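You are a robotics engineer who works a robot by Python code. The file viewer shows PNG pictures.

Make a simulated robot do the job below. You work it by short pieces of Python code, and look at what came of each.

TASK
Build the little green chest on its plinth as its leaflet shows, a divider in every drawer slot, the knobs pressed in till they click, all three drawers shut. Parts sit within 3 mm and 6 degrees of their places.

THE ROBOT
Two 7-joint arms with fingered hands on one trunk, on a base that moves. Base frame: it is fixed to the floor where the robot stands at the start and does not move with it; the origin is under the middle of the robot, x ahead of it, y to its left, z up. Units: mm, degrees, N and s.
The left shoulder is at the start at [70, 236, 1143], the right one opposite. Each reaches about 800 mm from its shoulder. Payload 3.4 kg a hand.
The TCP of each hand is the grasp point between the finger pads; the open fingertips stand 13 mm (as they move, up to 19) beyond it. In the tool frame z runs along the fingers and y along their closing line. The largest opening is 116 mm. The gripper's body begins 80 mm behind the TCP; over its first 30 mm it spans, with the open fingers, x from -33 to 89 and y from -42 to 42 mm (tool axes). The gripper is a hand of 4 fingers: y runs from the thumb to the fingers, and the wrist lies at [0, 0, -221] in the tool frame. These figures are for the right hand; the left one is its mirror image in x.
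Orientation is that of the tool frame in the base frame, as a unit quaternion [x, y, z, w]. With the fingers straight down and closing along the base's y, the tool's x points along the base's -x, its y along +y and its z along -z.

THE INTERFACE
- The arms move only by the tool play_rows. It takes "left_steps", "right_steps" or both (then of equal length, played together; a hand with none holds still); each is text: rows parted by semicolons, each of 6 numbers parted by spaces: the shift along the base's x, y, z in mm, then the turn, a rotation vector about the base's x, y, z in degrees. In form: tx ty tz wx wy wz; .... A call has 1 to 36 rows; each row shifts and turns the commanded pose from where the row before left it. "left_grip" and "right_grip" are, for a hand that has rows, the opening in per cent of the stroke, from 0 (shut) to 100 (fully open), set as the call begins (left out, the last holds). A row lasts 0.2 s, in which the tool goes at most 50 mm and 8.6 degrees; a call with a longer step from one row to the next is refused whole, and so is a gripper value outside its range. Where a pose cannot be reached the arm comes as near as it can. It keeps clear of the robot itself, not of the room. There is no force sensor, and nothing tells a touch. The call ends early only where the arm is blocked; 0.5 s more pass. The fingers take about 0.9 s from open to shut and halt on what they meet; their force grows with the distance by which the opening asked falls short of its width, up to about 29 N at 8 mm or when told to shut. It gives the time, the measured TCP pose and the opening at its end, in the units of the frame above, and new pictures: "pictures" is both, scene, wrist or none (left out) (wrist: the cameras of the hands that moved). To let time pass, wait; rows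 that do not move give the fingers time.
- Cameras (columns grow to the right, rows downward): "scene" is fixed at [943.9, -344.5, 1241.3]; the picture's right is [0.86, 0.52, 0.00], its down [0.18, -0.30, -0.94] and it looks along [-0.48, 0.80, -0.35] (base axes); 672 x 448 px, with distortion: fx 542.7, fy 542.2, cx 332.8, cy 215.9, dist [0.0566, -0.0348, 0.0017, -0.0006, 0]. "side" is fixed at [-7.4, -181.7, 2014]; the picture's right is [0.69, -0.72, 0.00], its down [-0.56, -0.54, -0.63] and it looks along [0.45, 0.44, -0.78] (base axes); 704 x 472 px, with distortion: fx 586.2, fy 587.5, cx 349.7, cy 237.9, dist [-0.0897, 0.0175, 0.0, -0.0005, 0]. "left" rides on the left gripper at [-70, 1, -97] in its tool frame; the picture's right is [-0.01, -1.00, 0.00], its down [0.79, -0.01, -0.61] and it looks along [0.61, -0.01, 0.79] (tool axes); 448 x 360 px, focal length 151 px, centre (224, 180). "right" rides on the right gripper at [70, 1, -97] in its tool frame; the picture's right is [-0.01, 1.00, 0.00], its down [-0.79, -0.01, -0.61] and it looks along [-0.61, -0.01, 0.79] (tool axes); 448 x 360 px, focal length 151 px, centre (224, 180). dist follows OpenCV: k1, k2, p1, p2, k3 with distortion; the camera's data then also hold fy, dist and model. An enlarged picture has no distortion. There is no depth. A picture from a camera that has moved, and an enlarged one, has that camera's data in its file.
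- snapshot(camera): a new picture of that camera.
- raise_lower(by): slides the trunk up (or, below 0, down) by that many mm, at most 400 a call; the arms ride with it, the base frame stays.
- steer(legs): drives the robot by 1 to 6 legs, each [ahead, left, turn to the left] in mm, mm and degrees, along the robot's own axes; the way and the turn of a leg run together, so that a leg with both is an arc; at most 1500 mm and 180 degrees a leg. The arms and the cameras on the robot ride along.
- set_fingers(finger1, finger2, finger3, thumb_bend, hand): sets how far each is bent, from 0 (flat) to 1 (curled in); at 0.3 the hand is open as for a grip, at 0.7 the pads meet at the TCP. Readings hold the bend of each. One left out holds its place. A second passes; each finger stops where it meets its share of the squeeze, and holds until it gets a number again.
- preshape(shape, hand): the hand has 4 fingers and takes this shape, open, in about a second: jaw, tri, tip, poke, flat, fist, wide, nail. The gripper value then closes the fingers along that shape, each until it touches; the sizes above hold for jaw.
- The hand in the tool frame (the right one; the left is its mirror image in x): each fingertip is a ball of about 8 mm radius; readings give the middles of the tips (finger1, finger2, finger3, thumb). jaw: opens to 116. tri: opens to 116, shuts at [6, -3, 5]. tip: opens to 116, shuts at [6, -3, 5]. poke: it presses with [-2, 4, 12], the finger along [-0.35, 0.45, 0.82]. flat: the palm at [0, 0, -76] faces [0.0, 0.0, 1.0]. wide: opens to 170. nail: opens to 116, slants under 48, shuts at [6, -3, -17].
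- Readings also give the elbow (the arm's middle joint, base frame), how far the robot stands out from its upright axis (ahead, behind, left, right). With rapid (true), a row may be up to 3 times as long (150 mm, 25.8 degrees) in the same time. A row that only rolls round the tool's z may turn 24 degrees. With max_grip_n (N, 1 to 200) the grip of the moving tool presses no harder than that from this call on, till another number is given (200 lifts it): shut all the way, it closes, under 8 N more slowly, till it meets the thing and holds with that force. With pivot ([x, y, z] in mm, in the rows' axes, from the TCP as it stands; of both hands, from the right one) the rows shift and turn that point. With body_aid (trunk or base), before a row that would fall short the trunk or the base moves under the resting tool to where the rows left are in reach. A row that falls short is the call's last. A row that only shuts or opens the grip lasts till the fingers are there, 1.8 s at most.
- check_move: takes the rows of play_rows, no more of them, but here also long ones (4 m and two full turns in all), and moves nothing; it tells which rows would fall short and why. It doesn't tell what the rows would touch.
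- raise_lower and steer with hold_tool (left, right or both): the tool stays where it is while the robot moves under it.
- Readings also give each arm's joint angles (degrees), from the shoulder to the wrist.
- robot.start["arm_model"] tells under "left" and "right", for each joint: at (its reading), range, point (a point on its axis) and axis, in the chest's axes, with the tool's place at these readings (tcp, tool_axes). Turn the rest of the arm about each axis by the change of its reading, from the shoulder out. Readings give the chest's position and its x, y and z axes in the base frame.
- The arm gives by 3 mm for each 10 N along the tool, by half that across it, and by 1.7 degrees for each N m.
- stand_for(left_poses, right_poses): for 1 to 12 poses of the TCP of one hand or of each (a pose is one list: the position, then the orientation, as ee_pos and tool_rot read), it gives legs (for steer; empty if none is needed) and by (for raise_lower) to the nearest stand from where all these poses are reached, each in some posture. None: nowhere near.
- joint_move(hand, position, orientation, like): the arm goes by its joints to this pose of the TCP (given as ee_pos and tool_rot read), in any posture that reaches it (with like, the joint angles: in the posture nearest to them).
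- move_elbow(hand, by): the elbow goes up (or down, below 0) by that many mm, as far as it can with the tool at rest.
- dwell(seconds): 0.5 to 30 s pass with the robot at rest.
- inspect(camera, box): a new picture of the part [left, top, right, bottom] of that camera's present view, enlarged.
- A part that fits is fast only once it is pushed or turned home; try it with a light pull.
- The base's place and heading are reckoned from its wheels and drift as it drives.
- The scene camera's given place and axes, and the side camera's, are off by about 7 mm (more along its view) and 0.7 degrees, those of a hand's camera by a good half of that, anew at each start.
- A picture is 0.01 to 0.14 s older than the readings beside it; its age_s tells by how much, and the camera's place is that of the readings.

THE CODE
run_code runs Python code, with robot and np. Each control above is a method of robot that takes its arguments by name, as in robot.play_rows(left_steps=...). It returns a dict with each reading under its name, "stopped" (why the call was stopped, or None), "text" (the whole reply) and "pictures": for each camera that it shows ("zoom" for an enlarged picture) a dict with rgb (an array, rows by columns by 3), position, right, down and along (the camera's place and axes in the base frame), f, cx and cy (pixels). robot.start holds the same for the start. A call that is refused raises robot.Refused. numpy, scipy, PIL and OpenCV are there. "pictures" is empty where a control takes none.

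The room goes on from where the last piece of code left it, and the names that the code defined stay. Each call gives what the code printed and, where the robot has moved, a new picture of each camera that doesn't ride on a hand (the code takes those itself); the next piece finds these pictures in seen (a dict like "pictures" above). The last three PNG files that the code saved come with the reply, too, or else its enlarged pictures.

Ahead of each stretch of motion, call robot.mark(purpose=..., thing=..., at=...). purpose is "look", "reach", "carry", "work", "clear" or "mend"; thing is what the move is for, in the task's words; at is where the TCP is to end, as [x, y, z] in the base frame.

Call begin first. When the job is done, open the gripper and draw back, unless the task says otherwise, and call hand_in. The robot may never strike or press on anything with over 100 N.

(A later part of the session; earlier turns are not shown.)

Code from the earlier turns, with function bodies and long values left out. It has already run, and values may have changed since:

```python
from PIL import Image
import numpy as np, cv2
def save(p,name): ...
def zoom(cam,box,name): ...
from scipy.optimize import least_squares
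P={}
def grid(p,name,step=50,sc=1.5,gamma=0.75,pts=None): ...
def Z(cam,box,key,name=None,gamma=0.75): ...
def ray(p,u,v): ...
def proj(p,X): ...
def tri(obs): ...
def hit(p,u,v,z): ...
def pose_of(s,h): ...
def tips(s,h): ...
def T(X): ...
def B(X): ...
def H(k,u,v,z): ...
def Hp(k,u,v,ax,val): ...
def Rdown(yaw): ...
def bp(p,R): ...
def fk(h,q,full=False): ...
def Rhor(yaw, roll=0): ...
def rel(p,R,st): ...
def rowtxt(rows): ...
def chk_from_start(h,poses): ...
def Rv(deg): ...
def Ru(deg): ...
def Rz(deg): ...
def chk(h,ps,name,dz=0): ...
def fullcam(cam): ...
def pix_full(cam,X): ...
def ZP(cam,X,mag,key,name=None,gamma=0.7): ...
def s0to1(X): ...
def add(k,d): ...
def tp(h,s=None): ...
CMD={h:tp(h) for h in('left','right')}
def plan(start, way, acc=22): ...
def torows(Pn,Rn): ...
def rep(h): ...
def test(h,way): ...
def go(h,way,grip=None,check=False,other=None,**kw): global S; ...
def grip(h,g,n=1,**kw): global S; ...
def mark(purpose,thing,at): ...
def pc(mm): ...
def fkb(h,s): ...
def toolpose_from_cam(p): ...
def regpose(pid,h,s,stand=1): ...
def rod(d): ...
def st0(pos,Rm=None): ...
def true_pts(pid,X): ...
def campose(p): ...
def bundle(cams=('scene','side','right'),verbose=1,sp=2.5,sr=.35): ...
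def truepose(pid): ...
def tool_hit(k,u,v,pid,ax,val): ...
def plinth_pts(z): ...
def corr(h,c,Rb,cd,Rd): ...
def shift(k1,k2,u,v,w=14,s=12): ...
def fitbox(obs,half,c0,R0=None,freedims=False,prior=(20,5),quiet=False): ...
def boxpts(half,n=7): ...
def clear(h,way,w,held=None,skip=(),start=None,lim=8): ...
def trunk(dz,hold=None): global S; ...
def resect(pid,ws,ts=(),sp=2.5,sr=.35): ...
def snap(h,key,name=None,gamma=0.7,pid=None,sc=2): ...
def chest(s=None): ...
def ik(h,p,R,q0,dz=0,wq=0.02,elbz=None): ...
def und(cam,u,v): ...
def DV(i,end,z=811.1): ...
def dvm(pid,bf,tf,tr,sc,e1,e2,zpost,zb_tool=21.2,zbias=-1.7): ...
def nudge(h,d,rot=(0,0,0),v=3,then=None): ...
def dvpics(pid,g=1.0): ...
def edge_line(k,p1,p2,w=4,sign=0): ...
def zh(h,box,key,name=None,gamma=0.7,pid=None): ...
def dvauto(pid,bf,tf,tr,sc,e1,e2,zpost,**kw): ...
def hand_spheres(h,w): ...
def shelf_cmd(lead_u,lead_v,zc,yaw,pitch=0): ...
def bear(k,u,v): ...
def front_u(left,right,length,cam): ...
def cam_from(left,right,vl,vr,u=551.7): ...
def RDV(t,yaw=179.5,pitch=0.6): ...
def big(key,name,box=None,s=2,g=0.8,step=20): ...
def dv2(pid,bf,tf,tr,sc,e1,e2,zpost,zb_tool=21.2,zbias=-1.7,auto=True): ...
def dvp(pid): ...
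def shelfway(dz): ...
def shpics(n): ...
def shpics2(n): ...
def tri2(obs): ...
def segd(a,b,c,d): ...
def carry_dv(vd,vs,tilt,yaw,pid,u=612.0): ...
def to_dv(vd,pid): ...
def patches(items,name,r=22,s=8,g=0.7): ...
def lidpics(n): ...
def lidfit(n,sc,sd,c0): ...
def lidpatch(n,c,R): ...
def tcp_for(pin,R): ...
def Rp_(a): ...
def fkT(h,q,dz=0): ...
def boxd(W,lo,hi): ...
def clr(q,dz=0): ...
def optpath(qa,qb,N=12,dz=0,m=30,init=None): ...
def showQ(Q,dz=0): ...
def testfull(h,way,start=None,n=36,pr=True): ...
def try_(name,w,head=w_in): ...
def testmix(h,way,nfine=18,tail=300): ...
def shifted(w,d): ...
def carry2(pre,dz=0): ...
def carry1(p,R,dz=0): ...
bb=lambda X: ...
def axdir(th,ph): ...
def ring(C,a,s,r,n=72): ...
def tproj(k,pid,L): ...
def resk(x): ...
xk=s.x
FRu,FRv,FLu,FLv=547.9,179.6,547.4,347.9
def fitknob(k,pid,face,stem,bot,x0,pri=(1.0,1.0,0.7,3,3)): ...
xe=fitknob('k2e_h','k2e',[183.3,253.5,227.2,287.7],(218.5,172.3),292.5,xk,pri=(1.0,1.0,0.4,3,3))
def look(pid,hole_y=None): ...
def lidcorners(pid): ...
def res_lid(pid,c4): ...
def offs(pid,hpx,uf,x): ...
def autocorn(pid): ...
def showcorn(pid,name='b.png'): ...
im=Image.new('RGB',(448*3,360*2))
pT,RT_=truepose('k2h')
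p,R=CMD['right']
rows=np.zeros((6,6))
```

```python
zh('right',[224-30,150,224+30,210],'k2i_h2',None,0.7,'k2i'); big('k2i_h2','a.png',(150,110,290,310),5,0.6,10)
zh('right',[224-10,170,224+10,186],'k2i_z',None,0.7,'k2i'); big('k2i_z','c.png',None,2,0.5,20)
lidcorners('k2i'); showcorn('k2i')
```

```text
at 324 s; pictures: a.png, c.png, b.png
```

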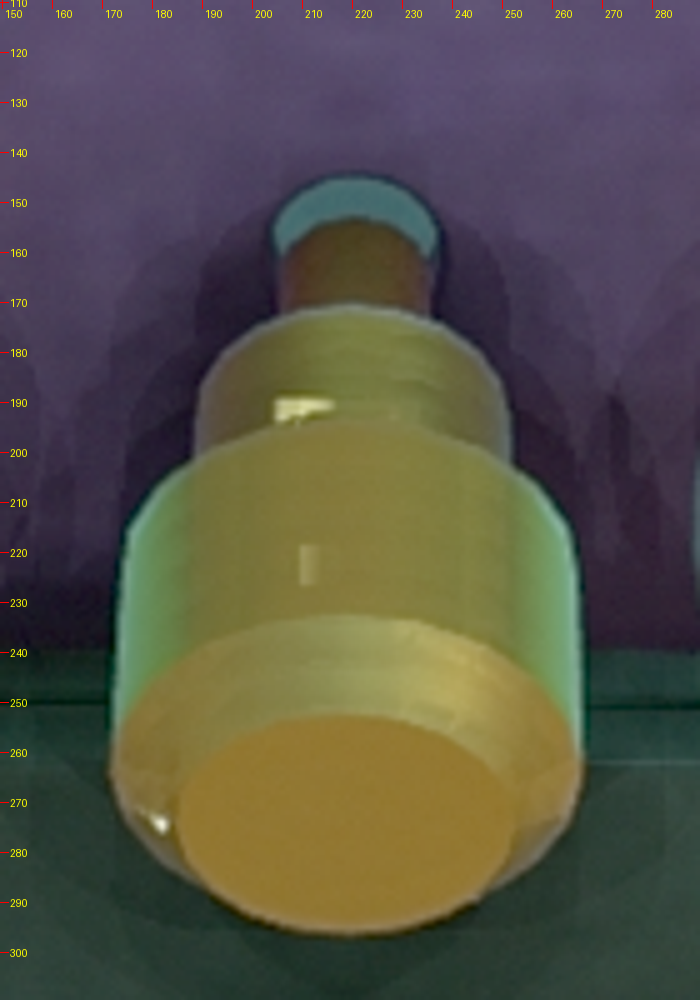

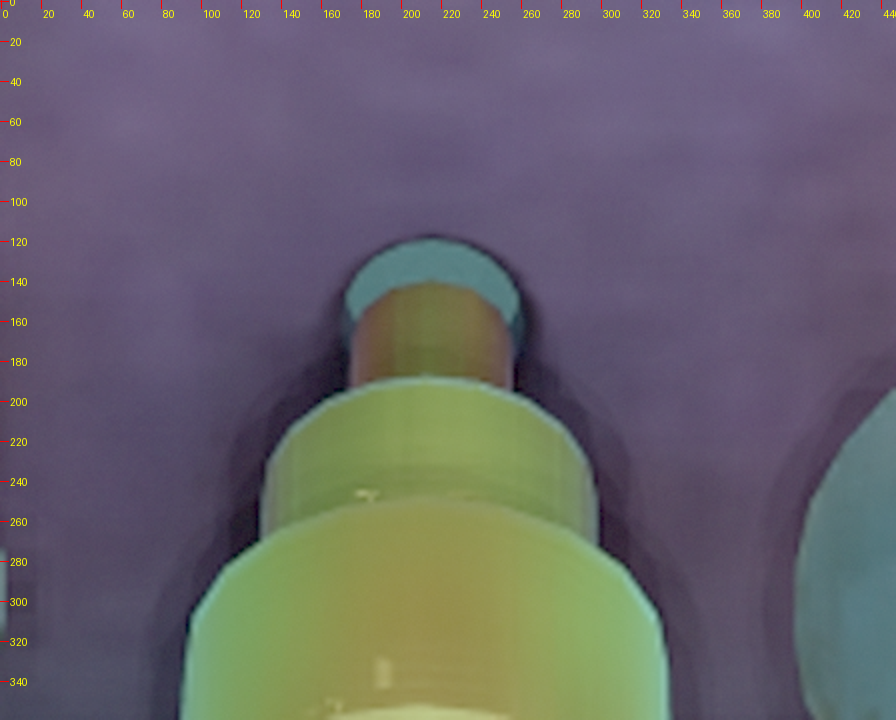

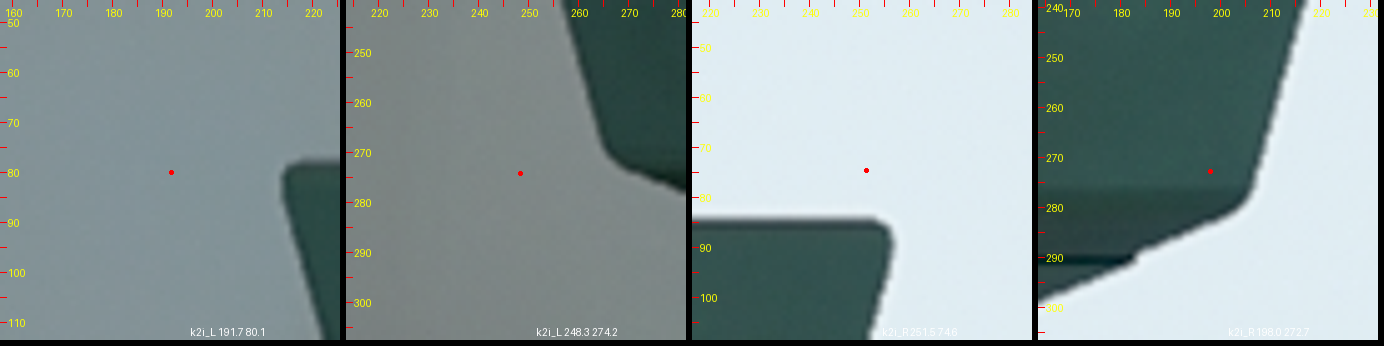

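```python
res_lid('k2i',[(212.7,77.3),(265.8,272.3),(257.7,84.3),(205.3,280)])
pT,RT_=truepose('k2i'); print('true',pT,'pin',pT+RT_.apply([-19,0,4.6]),'true-CMD',pT-CMD['right'][0])
print('purple edges',Hp('k2i_h',235,75.5,0,554.4),Hp('k2i_h',280,239.5,0,554.4),'plinth',Hp('k2i_h',280,262,0,547.5), 'hole top',Hp('k2i_h',220.5,144,0,554.4))
def fitfree(k,pid,face,stem,head_w,neck,x0):
    def r_(x):
        C=x[:3]; a=axdir(x[3],x[4]); r=[]
        q=tproj(k,pid,ring(C,a,0,xk[7])); r+=list((np.array([q[:,0].min(),q[:,0].max(),q[:,1].min(),q[:,1].max()])-face)/.7)
        q=tproj(k,pid,ring(C,a,xk[6]-.3,2.5)); r+=[(q[:,0].mean()-stem[0])/.7,(q[:,1].min()-stem[1])/.7]
        q=tproj(k,pid,ring(C,a,2,x[5])); r+=[(q[:,0].min()-head_w[0])/.7,(q[:,0].max()-head_w[1])/.7,(q[:,1].min()-head_w[2])/1.]
        q=tproj(k,pid,ring(C,a,xk[5],5)); r+=[(q[:,1].min()-neck)/1.,(x[5]-7)/.05]
        return np.array(r)
    s=least_squares(r_,np.r_[x0[:5],7]); x=s.x; print('knob',x,r_(x).round(1))
    pT,RT_=truepose(pid); a=RT_.apply(axdir(*x[3:5])); C=pT+RT_.apply(x[:3]); print('top',C,'axis',a,'pitch',np.degrees(np.arcsin(a[2])),'tip',C+a*xk[6]); return x,C,a
xi,Ci,ai=fitfree('k2i_h','k2i',[185.3,252.8,252,296],(220.5,152.5),(171.3,266.3,232.3),170.2,xe)
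_=fitfree('k2f_h','k2f',[183.3,253.5,227.2,287.9],(218.5,172.3),(171.3,265.5,207.7),176.5,xe)
_=fitfree('k2h_h','k2h',[182.2,253.2,232.5,294.5],(217.5,180),(169,266,212.7),182.7,xe)
```

```text
k2i [-0.76  1.29 -0.08 -0.28 -0.14 -0.09] [[-0.5, 0.9], [0.4, -0.9], [0.7, 0.2], [-0.7, -0.3]]
true [526.6  263.2  836.52] pin [535.06 263.14 818.89] true-CMD [-0.81  1.05  0.9 ]
purple edges [554.4  259.94 834.09] [554.4  251.91 804.4 ] plinth [547.5  252.2  803.99] hole top [554.4  262.22 822.25]
knob [-25.91   0.99  -0.35  -5.81   0.     7.02] [-0.3 -0.2 -0.   0.4 -0.1 -0.2  0.7 -0.1 -0.3  0.2  0.3]
top [531.66 262.1  811.11] axis [0.95 0.01 0.31] pitch 17.831467120198344 tip [555.05 262.23 818.64]
knob [-21.84   0.96  -1.14  12.73  -0.73   6.96] [ 0.7 -0.8  0.  -0.5  0.   0.2 -1.   1.   0.6 -0.1 -0.8]
top [528.1  262.22 817.34] axis [ 1.    0.01 -0.01] pitch -0.764759957189829 tip [552.67 262.58 817.02]
knob [-20.98   0.89  -3.34  14.34  -0.88   6.98] [ 0.3 -0.6 -0.3 -0.  -0.  -0.2 -0.3  0.6  0.3  0.3 -0.3]
top [532.03 261.82 819.51] axis [ 1.    0.02 -0.04] pitch -2.4220568812568324 tip [556.58 262.28 818.48]
at 324 s; pictures: none, as the robot has not moved
```

```python
pinW=pT+RT_.apply([-19,0,4.4]); tgtW=Ci+ai*4.3+[0,0,-0.2]
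pc,Rc=corr('right',pinW,RT_,tgtW+[0.5,0,0],Rv(-5)*RT_); print(pc-CMD['right'][0])
clear('right',[(pc,Rc,4)],20,lim=8)
mark('mend','knob',pc)
go('right',[(pc,Rc,8)])
look('k2j'); big('k2j_h','c.png',None,2,0.7,20); lidcorners('k2j'); showcorn('k2j')
```

```text
[-0.05 -1.02 -7.33]
8 rows; close: ['hand-mat 2.8 @100%', 'hand-table 4.9 @100%', 'hand-plinth 4.2 @100%', 'hand-purple 6.9 @100%']
right t 325.5 tcp [526.14 261.31 830.4 ] err [-1.22  0.17  2.12] rot err [-0.29  0.05  0.29] w 20.1 q [-38.2, 5.4, -41.5, 85.9, 27.3, 71.5, 46.3] elb [178.  66. 959.] chest z 1188.4 
[[18.9, 18.1, 4.9], [-19.4, 18.8, 4.6], [-19.0, -19.6, 5.2], [19.1, -18.3, 5.3]]
at 326 s; pictures: scene, side, a.png, c.png, b.png
```

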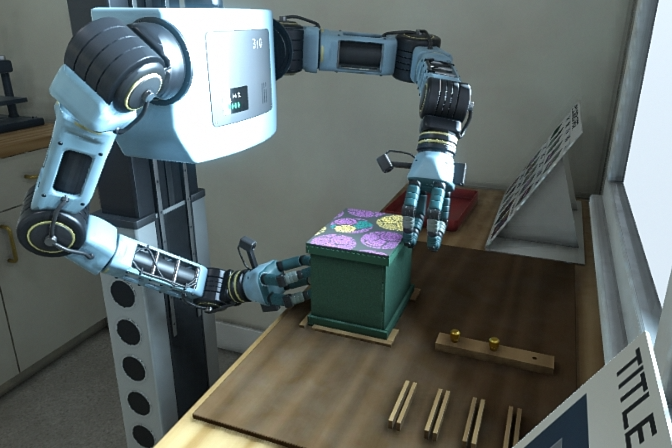

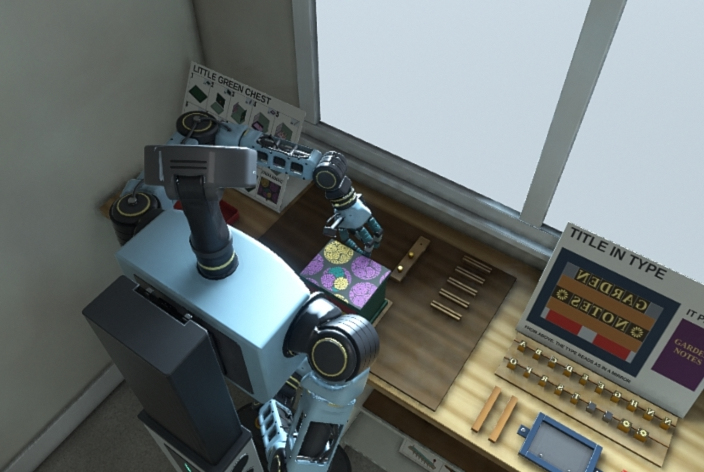

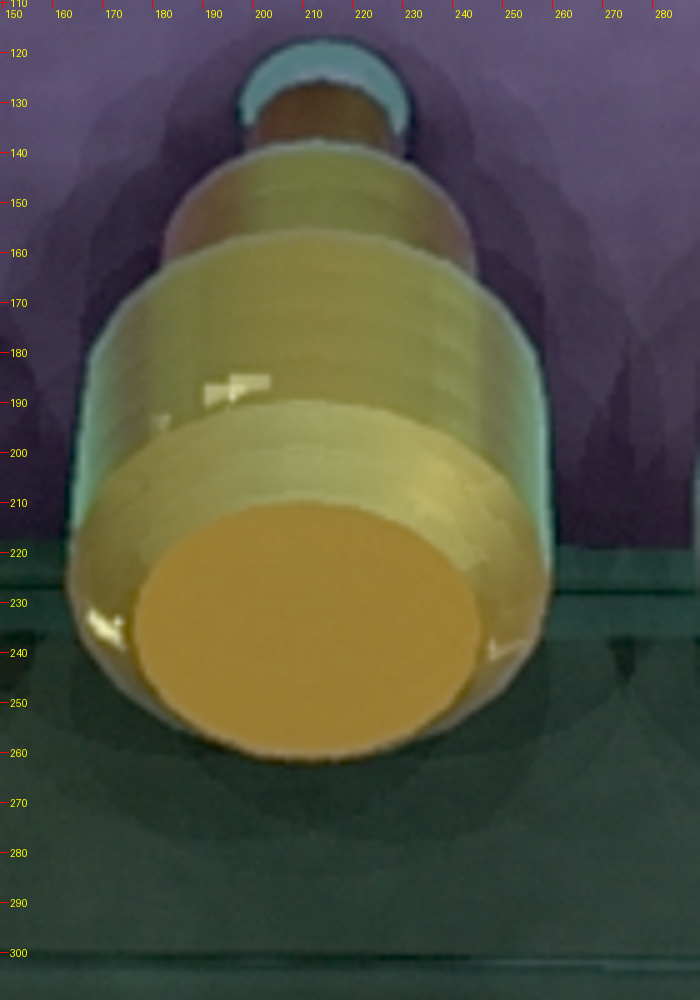

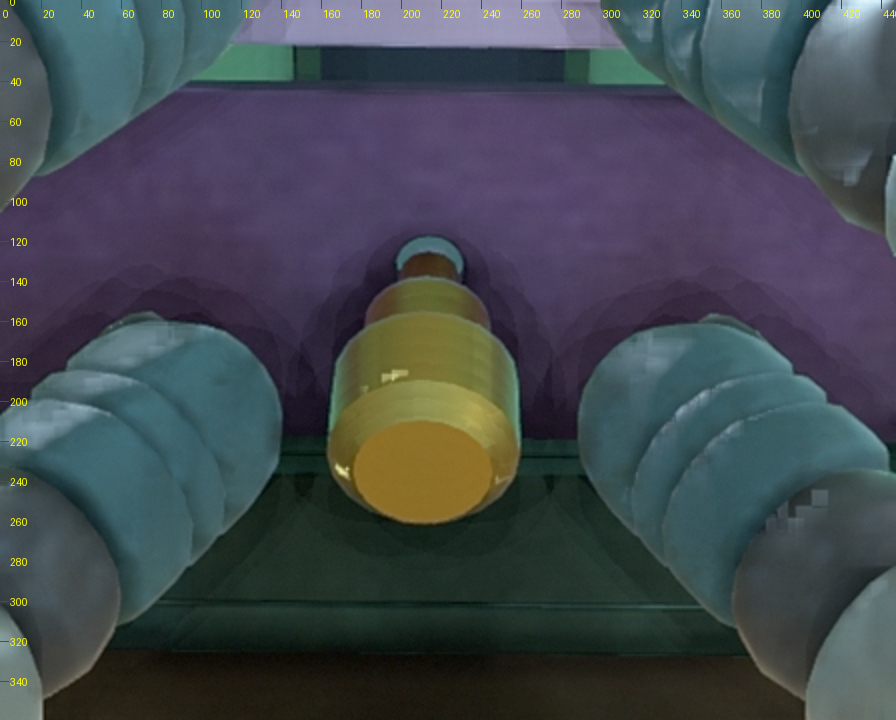

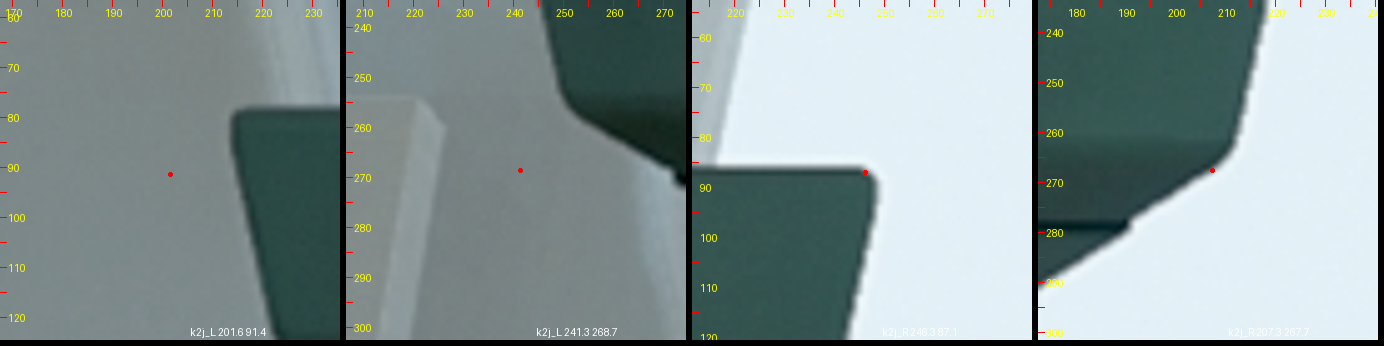

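```python
res_lid('k2j',[(212.7,78),(249.8,257),(249.3,86),(211.3,264.7)])
pT,RT_=truepose('k2j'); pinW=pT+RT_.apply([-19,0,4.4]); print('true',pT,'pin',pinW,'true-CMD',pT-CMD['right'][0])
print('purple edges',Hp('k2j_h',235,45,0,554.4),Hp('k2j_h',280,219,0,554.4),'plinth',Hp('k2j_h',280,237.3,0,547.5), 'hole top',Hp('k2j_h',214.3,116.3,0,554.4))
xj,Cj,aj=fitfree('k2j_h','k2j',[176.3,245.7,209.5,261.5],(214.3,125),(163,260,189.5),137.2,xi)
print('top tri',tri2([('k2i_h',219,274),('k2j_h',211,235.5)]),'tip top',tri2([('k2i_h',220.5,152.5),('k2j_h',214.3,125)]),'hole top',tri2([('k2i_h',220.5,144),('k2j_h',214.3,116.3),('k2g_h',219.3,166.2),('k2e_h',235,138.3)]))
d=pinW-Cj; print('s',d@aj,'off',d-(d@aj)*aj)
```

```text
k2j [-0.67  0.72 -1.12 -0.25 -0.16 -0.19] [[-0.6, 0.7], [0.5, -0.7], [0.6, -0.2], [-0.6, 0.2]]
true [525.47 262.03 829.28] pin [535.27 261.91 812.41] true-CMD [-1.89  0.9   0.99]
purple edges [554.4  258.88 834.01] [554.4  250.88 804.32] plinth [547.5  251.18 804.  ] hole top [554.4  262.09 822.26]
knob [-18.92  -0.08   0.23  -0.66   0.2    7.  ] [ 0.1  0.2  0.1  0.1  0.  -0.2 -0.  -0.3 -0.3  0.5  0. ]
top [531.26 261.96 811.26] axis [0.95 0.   0.31] pitch 17.76555209240622 tip [554.66 262.07 818.76]
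top tri (array([531.96, 262.04, 811.05]), [[0.3, -0.0], [-0.3, 0.0]]) tip top (array([554.02, 262.15, 820.89]), [[0.4, -0.0], [-0.4, 0.0]]) hole top (array([554.18, 262.26, 822.29]), [[-0.2, 0.3], [-1.0, 0.2], [0.9, 0.1], [0.4, -0.6]])
s 4.166728779006349 off [ 0.04 -0.06 -0.12]
at 326 s; pictures: none, as the robot has not moved
```

```python
grip('right',0,2,max_grip_n=8)
look('k2k'); big('k2k_h','c.png',None,2,0.7,20)
```

```text
right t 326.9 tcp [526.54 261.24 830.1 ] err [-0.83  0.11  1.82] rot err [-0.27  0.05  0.13] w 2.1 q [-38.2, 5.4, -41.5, 85.9, 27.3, 71.4, 46.3] elb [180.  65. 957.] chest z 1188.4 
tips [[18.2, 4.8, 4.1], [-18.4, 12.3, 5.0], [-19.6, -12.4, 5.4], [19.0, -5.8, 3.0]] bend [0.71, 0.67, 0.67, 0.72]
[[18.2, 4.8, 4.1], [-18.4, 12.3, 5.0], [-19.6, -12.4, 5.4], [19.0, -5.8, 3.0]]
at 327 s; pictures: scene, side, a.png, c.png
```

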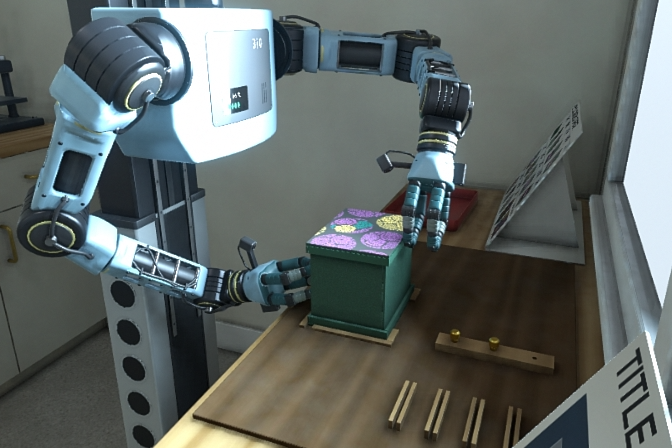

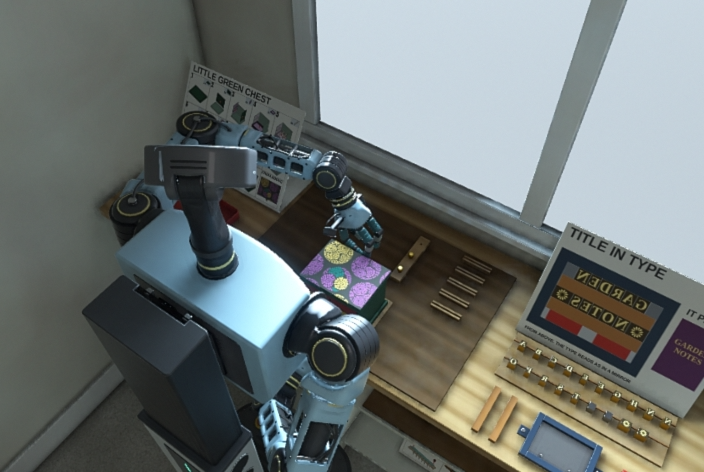

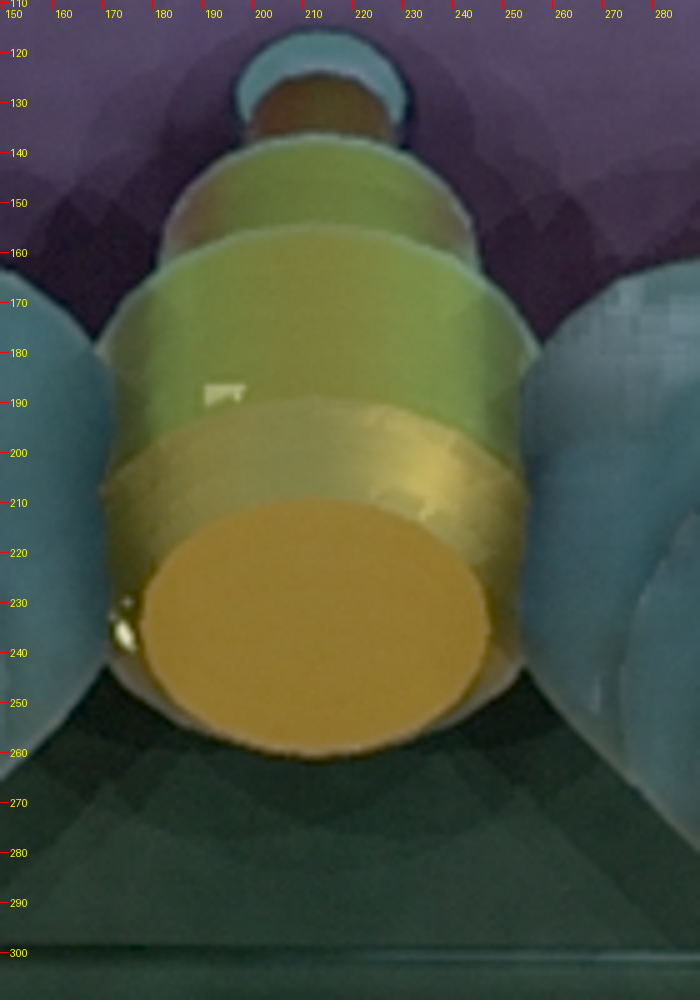

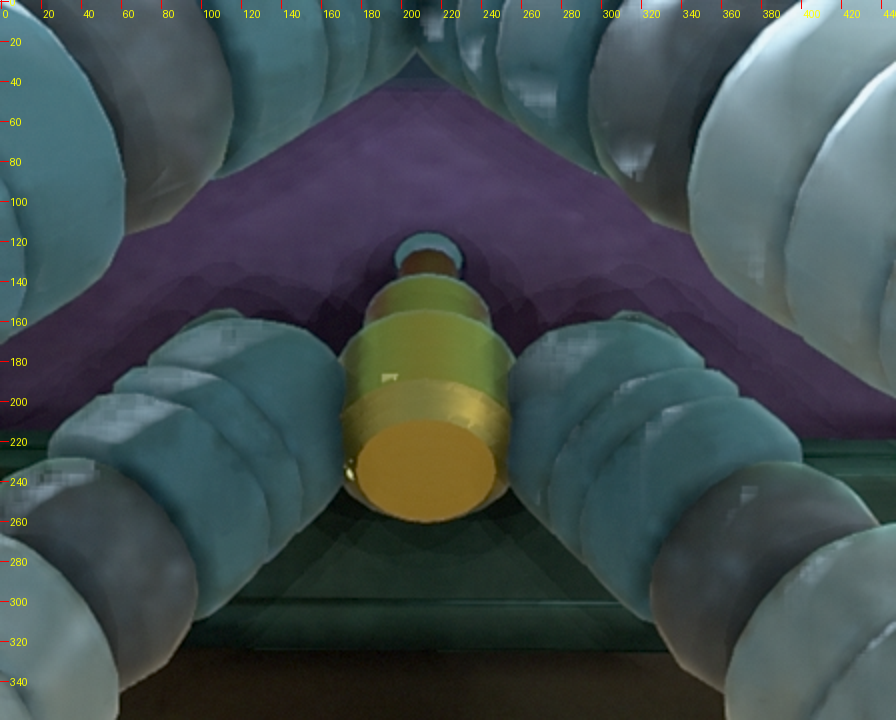

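```python
tipW=np.array([554.7,262.1,818.75]); p,R=CMD['right']
bias=np.array([-1.9,0.9,0.9]); way=[]
for f in (0.33,0.66,1.0):
    D=Rv(17.8*f); pt=tipW+D.apply(p+bias-tipW)-bias+np.array([0.3,0,1.2])*min(1,f*1.5)
    way.append((pt,D*R,14,8))
clear('right',way,9,lim=8)
ok=go('right',way,check=True)
look('k2l'); big('k2l_h','c.png',None,2,0.7,20); lidcorners('k2l'); showcorn('k2l')
```

```text
8 rows; close: ['hand-mat 2.9 @0%', 'hand-table 5.0 @0%', 'hand-plinth 4.2 @0%', 'hand-purple 7.0 @0%', 'hand-yellowIn 3.6 @100%']
right t 328.9 tcp [531.17 261.7  838.6 ] err [-1.08  0.57  0.68] rot err [ 0.01 -0.23  0.4 ] w 2.1 q [-48.7, 7.9, -41.8, 105.9, 41.4, 51.9, 31.5] elb [141.  53. 991.] chest z 1188.9 
[[18.2, 4.8, 4.1], [-18.4, 12.3, 5.0], [-19.6, -12.4, 5.4], [19.0, -5.8, 3.0]]
at 329 s; pictures: scene, side, a.png, c.png, b.png
```

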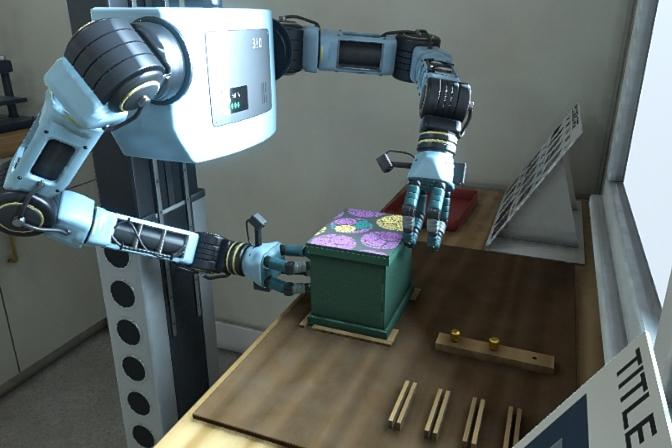

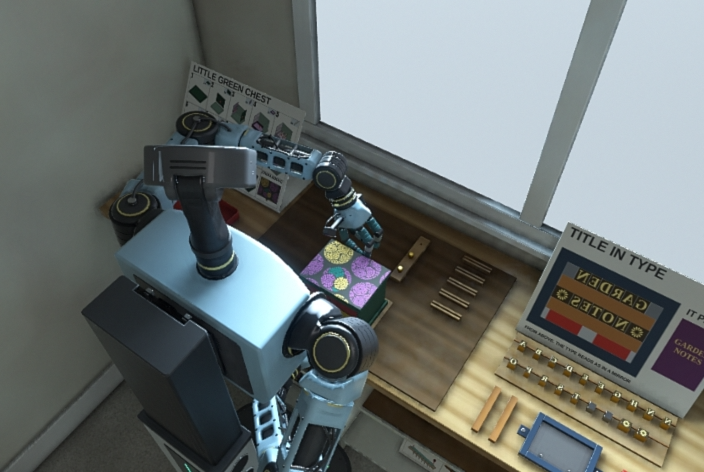

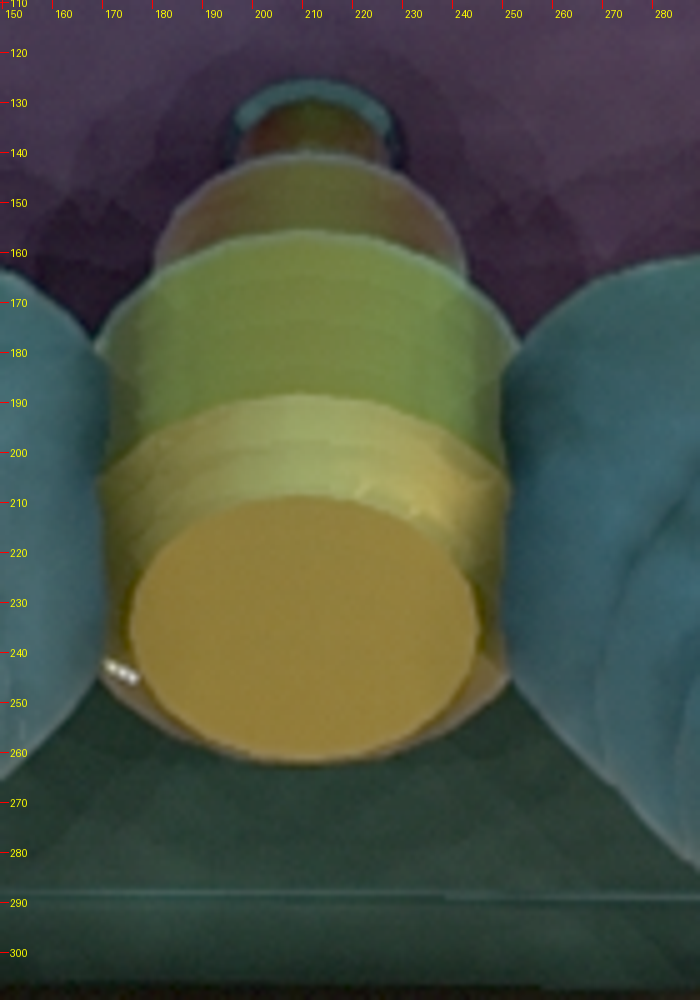

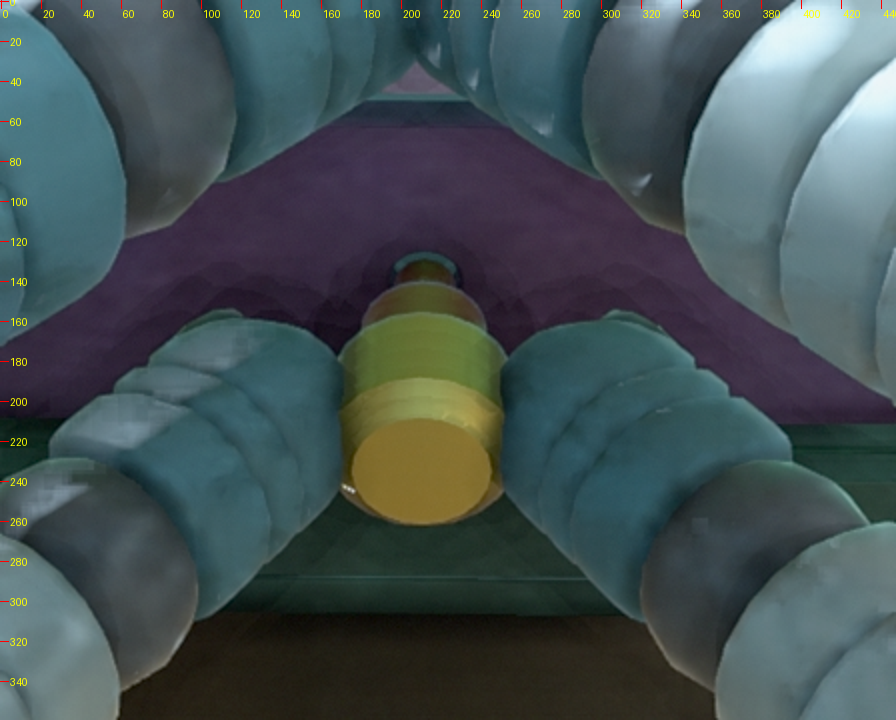

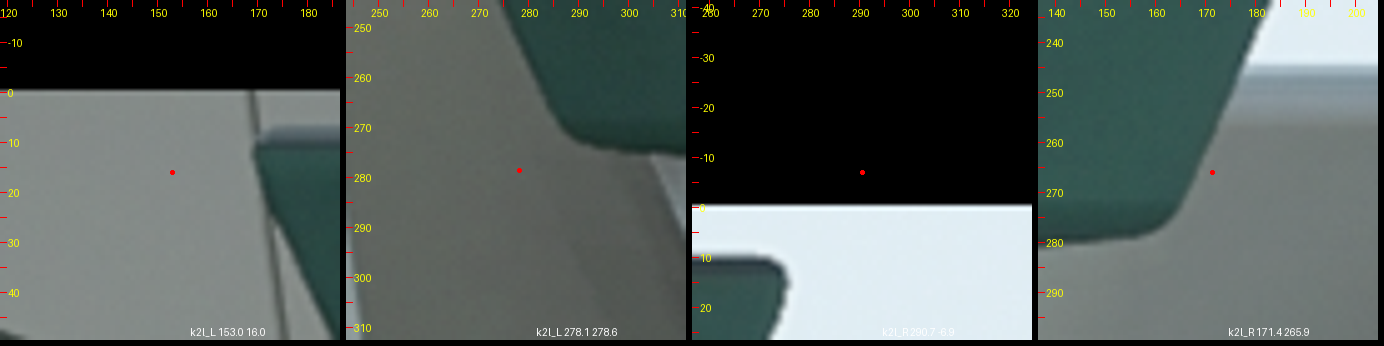

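```python
res_lid('k2l',[(166.8,8.5),(288.3,273),(278.5,9.8),(162,278)])
pT,RT_=truepose('k2l'); pinW=pT+RT_.apply([-19,0,5]); print('true',pT,'pin',pinW,'true-CMD',pT-CMD['right'][0])
print('purple edges',Hp('k2l_h',235,62.3,0,554.4),Hp('k2l_h',420,210.5,0,554.4), 'hole top',Hp('k2l_h',212,124.8,0,554.4))
def fitheld(k,pid,face,stem,headtop,neck,x0,pz=0.6):
    def r_(x):
        C=x[:3]; a=axdir(x[3],x[4]); r=[]
        q=tproj(k,pid,ring(C,a,0,xk[7])); r+=list((np.array([q[:,0].min(),q[:,0].max(),q[:,1].min(),q[:,1].max()])-face)/.7)
        if stem is not None: q=tproj(k,pid,ring(C,a,xk[6]-.3,2.5)); r+=[(q[:,0].mean()-stem[0])/.7,(q[:,1].min()-stem[1])/.7]
        q=tproj(k,pid,ring(C,a,2,7)); r+=[(q[:,1].min()-headtop)/1.]
        q=tproj(k,pid,ring(C,a,xk[5],5)); r+=[(q[:,1].min()-neck[1])/1.,(q[:,0].mean()-neck[0])/1.,(x[2]-x0[2])/pz]
        return np.array(r)
    s=least_squares(r_,x0[:5]); x=s.x; print('knob',x,r_(x).round(1))
    pT,RT_=truepose(pid); a=RT_.apply(axdir(*x[3:5])); C=pT+RT_.apply(x[:3]); print('top',C,'axis',a,'pitch',np.degrees(np.arcsin(a[2])).round(1),'tip',C+a*xk[6],'shoulder',C+a*xk[5]); return x,C,a
xl,Cl,al=fitheld('k2l_h','k2l',[175.5,245.3,208.3,262.3],(212,129),188.2,(211.5,139.8),xj)
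d=pinW-Cl; print('s',d@al,'off',d-(d@al)*al)
```

```text
k2l [-1.15 -0.06  0.06 -0.42 -0.03 -0.09] [[-0.1, 1.3], [-0.1, -1.4], [0.4, 0.8], [-0.2, -1.3]]
true [530.02 261.64 838.66] pin [534.84 261.56 819.62] true-CMD [-2.23  0.5   0.74]
purple edges [554.4  258.48 833.99] [554.4  226.04 804.71] hole top [554.4  262.09 822.26]
knob [-18.77  -0.17   0.12   1.55  -0.5 ] [ 0.1 -0.1  0.1 -0.1 -0.  -0.1 -0.1  0.3  0.1 -0.2]
top [529.97 261.69 819.89] axis [ 1.    0.02 -0.04] pitch -2.1 tip [554.52 262.11 818.99] shoulder [547.15 261.98 819.26]
s 4.8787386646495055 off [ 0.   -0.21 -0.09]
at 329 s; pictures: none, as the robot has not moved
```

```python
p,R=CMD['right']
mark('work','knob',p+[10,0,0])
rows=np.zeros((5,6)); rows[1:,:3]=B(np.array([7.0,0.1,-0.3]))*np.array([[.2],[.3],[.3],[.2]])
S=robot.play_rows(right_steps=rowtxt(rows),max_grip_n=200); CMD['right']=(p+[7.0,0.1,-0.3],R); rep('right'); rep('left')
look('k2m'); big('k2m_h','c.png',None,2,0.7,20); lidcorners('k2m'); showcorn('k2m')
```

```text
right t 330.2 tcp [534.66 262.55 840.2 ] err [-4.6   1.31  2.58] rot err [0.03 0.09 0.4 ] w 3.5 q [-48.4, 7.6, -41.5, 106.3, 41.8, 51.0, 31.1] elb [141.  56. 993.] chest z 1188.6 
left t 330.2 tcp [704.35 262.93 926.7 ] err [-2.85 -2.07  0.2 ] rot err [ 0.01 -0.01 -0.04] w 6.1 q [86.3, 26.7, -97.1, 98.7, 95.4, -55.3, -21.5] elb [ 583.  643. 1167.] chest z 1188.6 
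[[18.0, 3.4, 2.6], [-19.1, 10.7, 4.1], [-18.7, -12.1, 4.7], [18.9, -5.3, 3.3]]
at 330 s; pictures: scene, side, a.png, c.png, b.png
```

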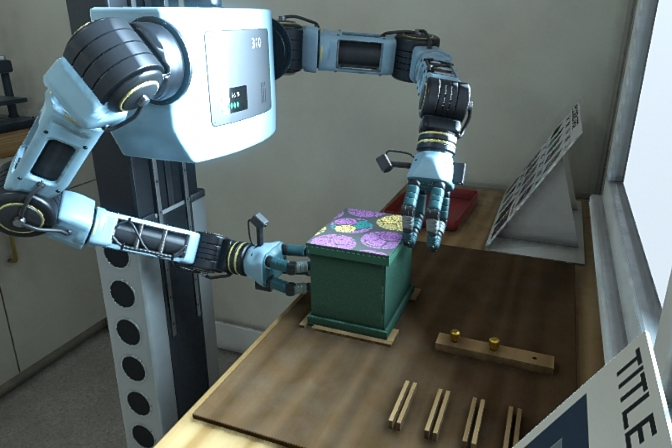

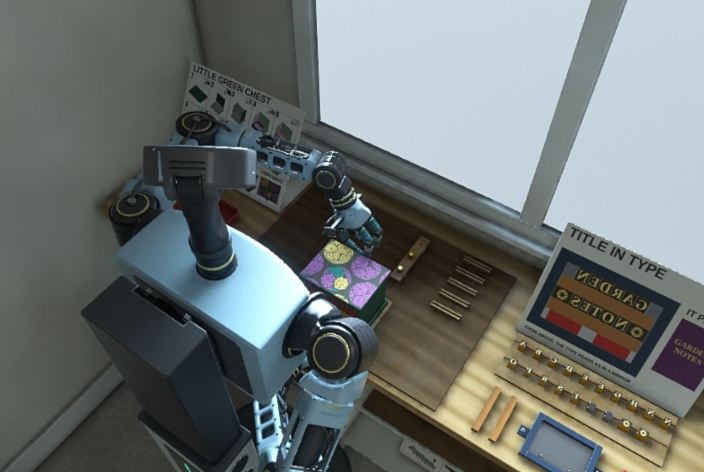

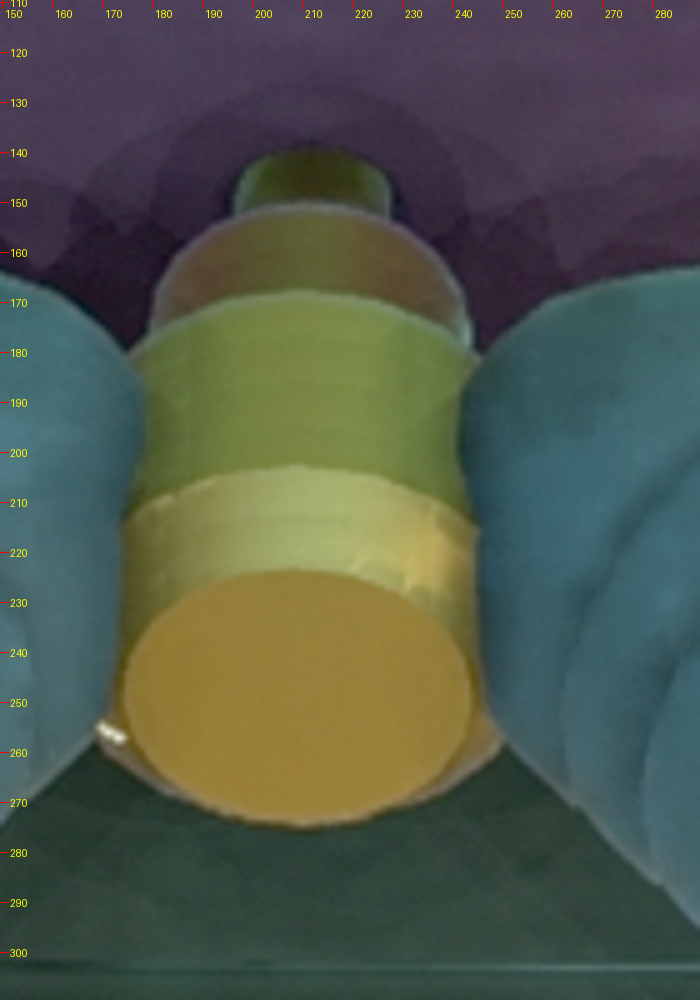

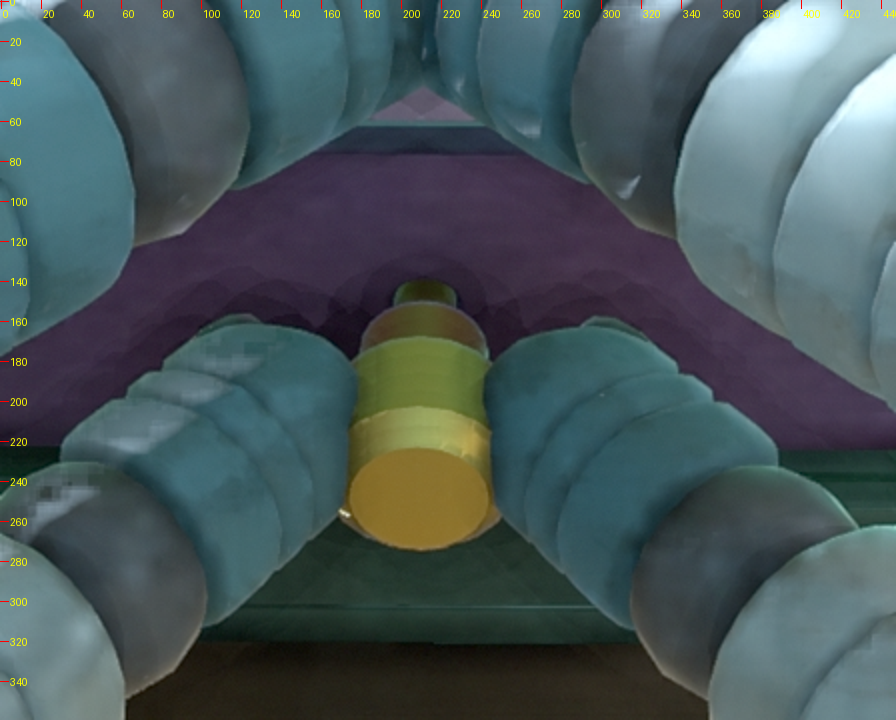

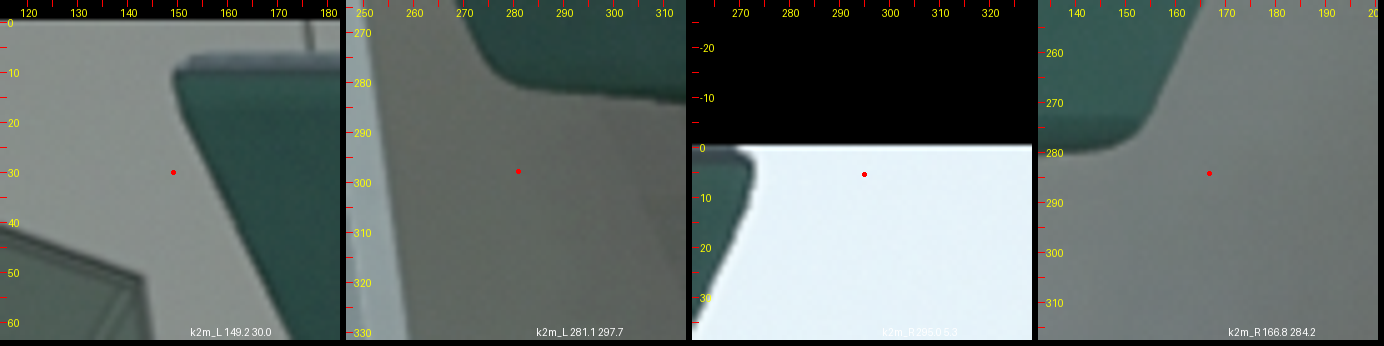

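```python
res_lid('k2m',[(146.8,8),(278,281),(276.3,-1),(152.3,279)])
pT,RT_=truepose('k2m'); pinW=pT+RT_.apply([-19,0,4.4]); print('true',pT,'pin',pinW,'true-CMD',pT-CMD['right'][0],np.degrees((RT_*CMD['right'][1].inv()).as_rotvec()))
print('purple edges',Hp('k2m_h',235,76,0,554.4),Hp('k2m_h',420,223.5,0,554.4), 'hole top',Hp('k2m_h',212,138.5,0,554.4))
xm,Cm,am=fitheld('k2m_h','k2m',[174.3,243.8,223,274.7],None,202.5,(211.5,149.5),xl,pz=3)
d=pinW-Cm; print('s',d@am,'off',d-(d@am)*am)
zh('right',[224-10,170,224+10,186],'k2m_z',None,0.7,'k2m'); big('k2m_z','a.png',None,2,0.5,20)
ZP('scene',bb([612,200,860]),3.0,'k2m_s','b.png')
```

```text
k2m [-1.37 -0.74 -0.99 -0.25 -0.07 -0.16] [[-0.0, 1.6], [-0.2, -1.6], [0.7, 1.2], [-0.5, -2.5]]
true [533.28 261.81 839.21] pin [537.41 261.78 820.15] true-CMD [-5.97  0.58  1.59] [-0.22  0.02  0.25]
purple edges [554.4  258.62 833.94] [554.4  226.72 804.67] hole top [554.4  262.22 822.24]
knob [-20.19  -0.36  -1.17  -0.66   0.14] [-0.1  0.1  0.  -0.2  0.1  0.1  0.  -0.4]
top [531.82 262.1  819.04] axis [ 1.    0.01 -0.  ] pitch -0.2 tip [556.39 262.23 818.97] shoulder [549.01 262.19 818.99]
s 5.58911228392982 off [ 0.   -0.34  1.13]
at 330 s; pictures: a.png, b.png
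```

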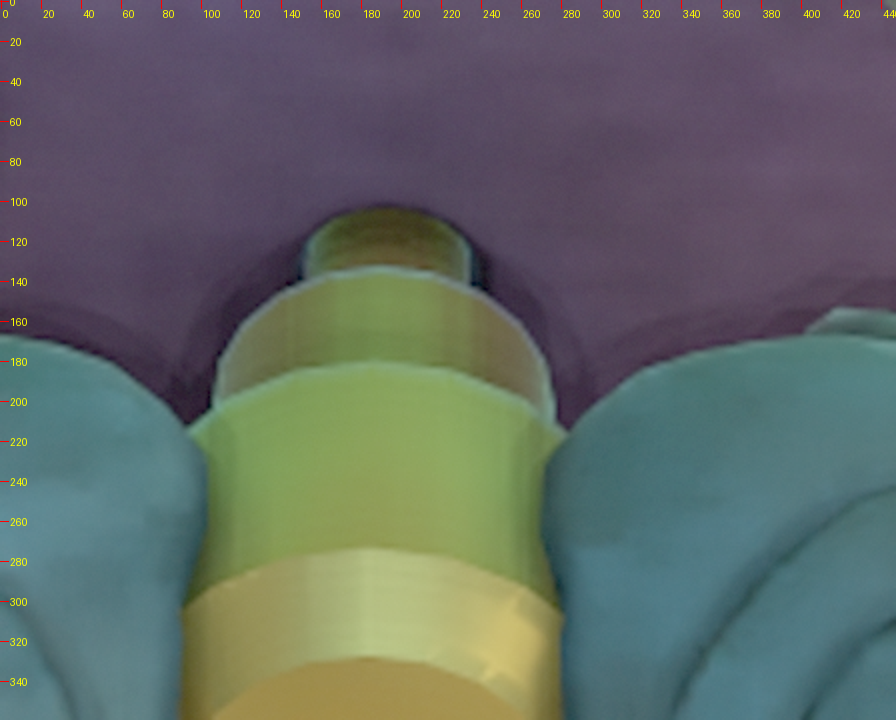

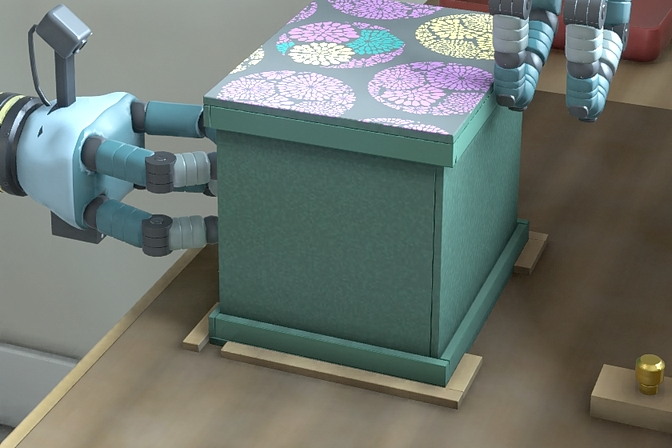

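```python
p,R=CMD['right']; d=np.array([6.0,0.2,-1.4])
rows=np.zeros((3,6)); rows[:,:3]=B(d)*np.array([[.35],[.35],[.3]])
S=robot.play_rows(right_steps=rowtxt(rows)); CMD['right']=(p+d,R); rep('right'); rep('left')
look('k2n'); big('k2n_h','c.png',None,2,0.7,20); lidcorners('k2n'); showcorn('k2n')
```

```text
right t 331.1 tcp [538.55 262.21 839.  ] err [-6.7   0.78  2.78] rot err [0.03 0.09 0.24] w 3.8 q [-47.8, 7.1, -41.2, 105.9, 42.2, 50.4, 31.0] elb [144.  58. 987.] chest z 1187.6 
left t 331.1 tcp [704.27 263.05 927.1 ] err [-2.93 -1.95  0.6 ] rot err [-0.01 -0.23  0.02] w 4.7 q [86.3, 26.7, -97.1, 98.5, 95.4, -55.4, -21.7] elb [ 583.  643. 1167.] chest z 1187.6 
[[18.0, 3.4, 2.6], [-19.1, 10.7, 4.1], [-18.7, -12.1, 4.7], [18.9, -5.3, 3.3]]
at 331 s; pictures: scene, side, a.png, c.png, b.png
```

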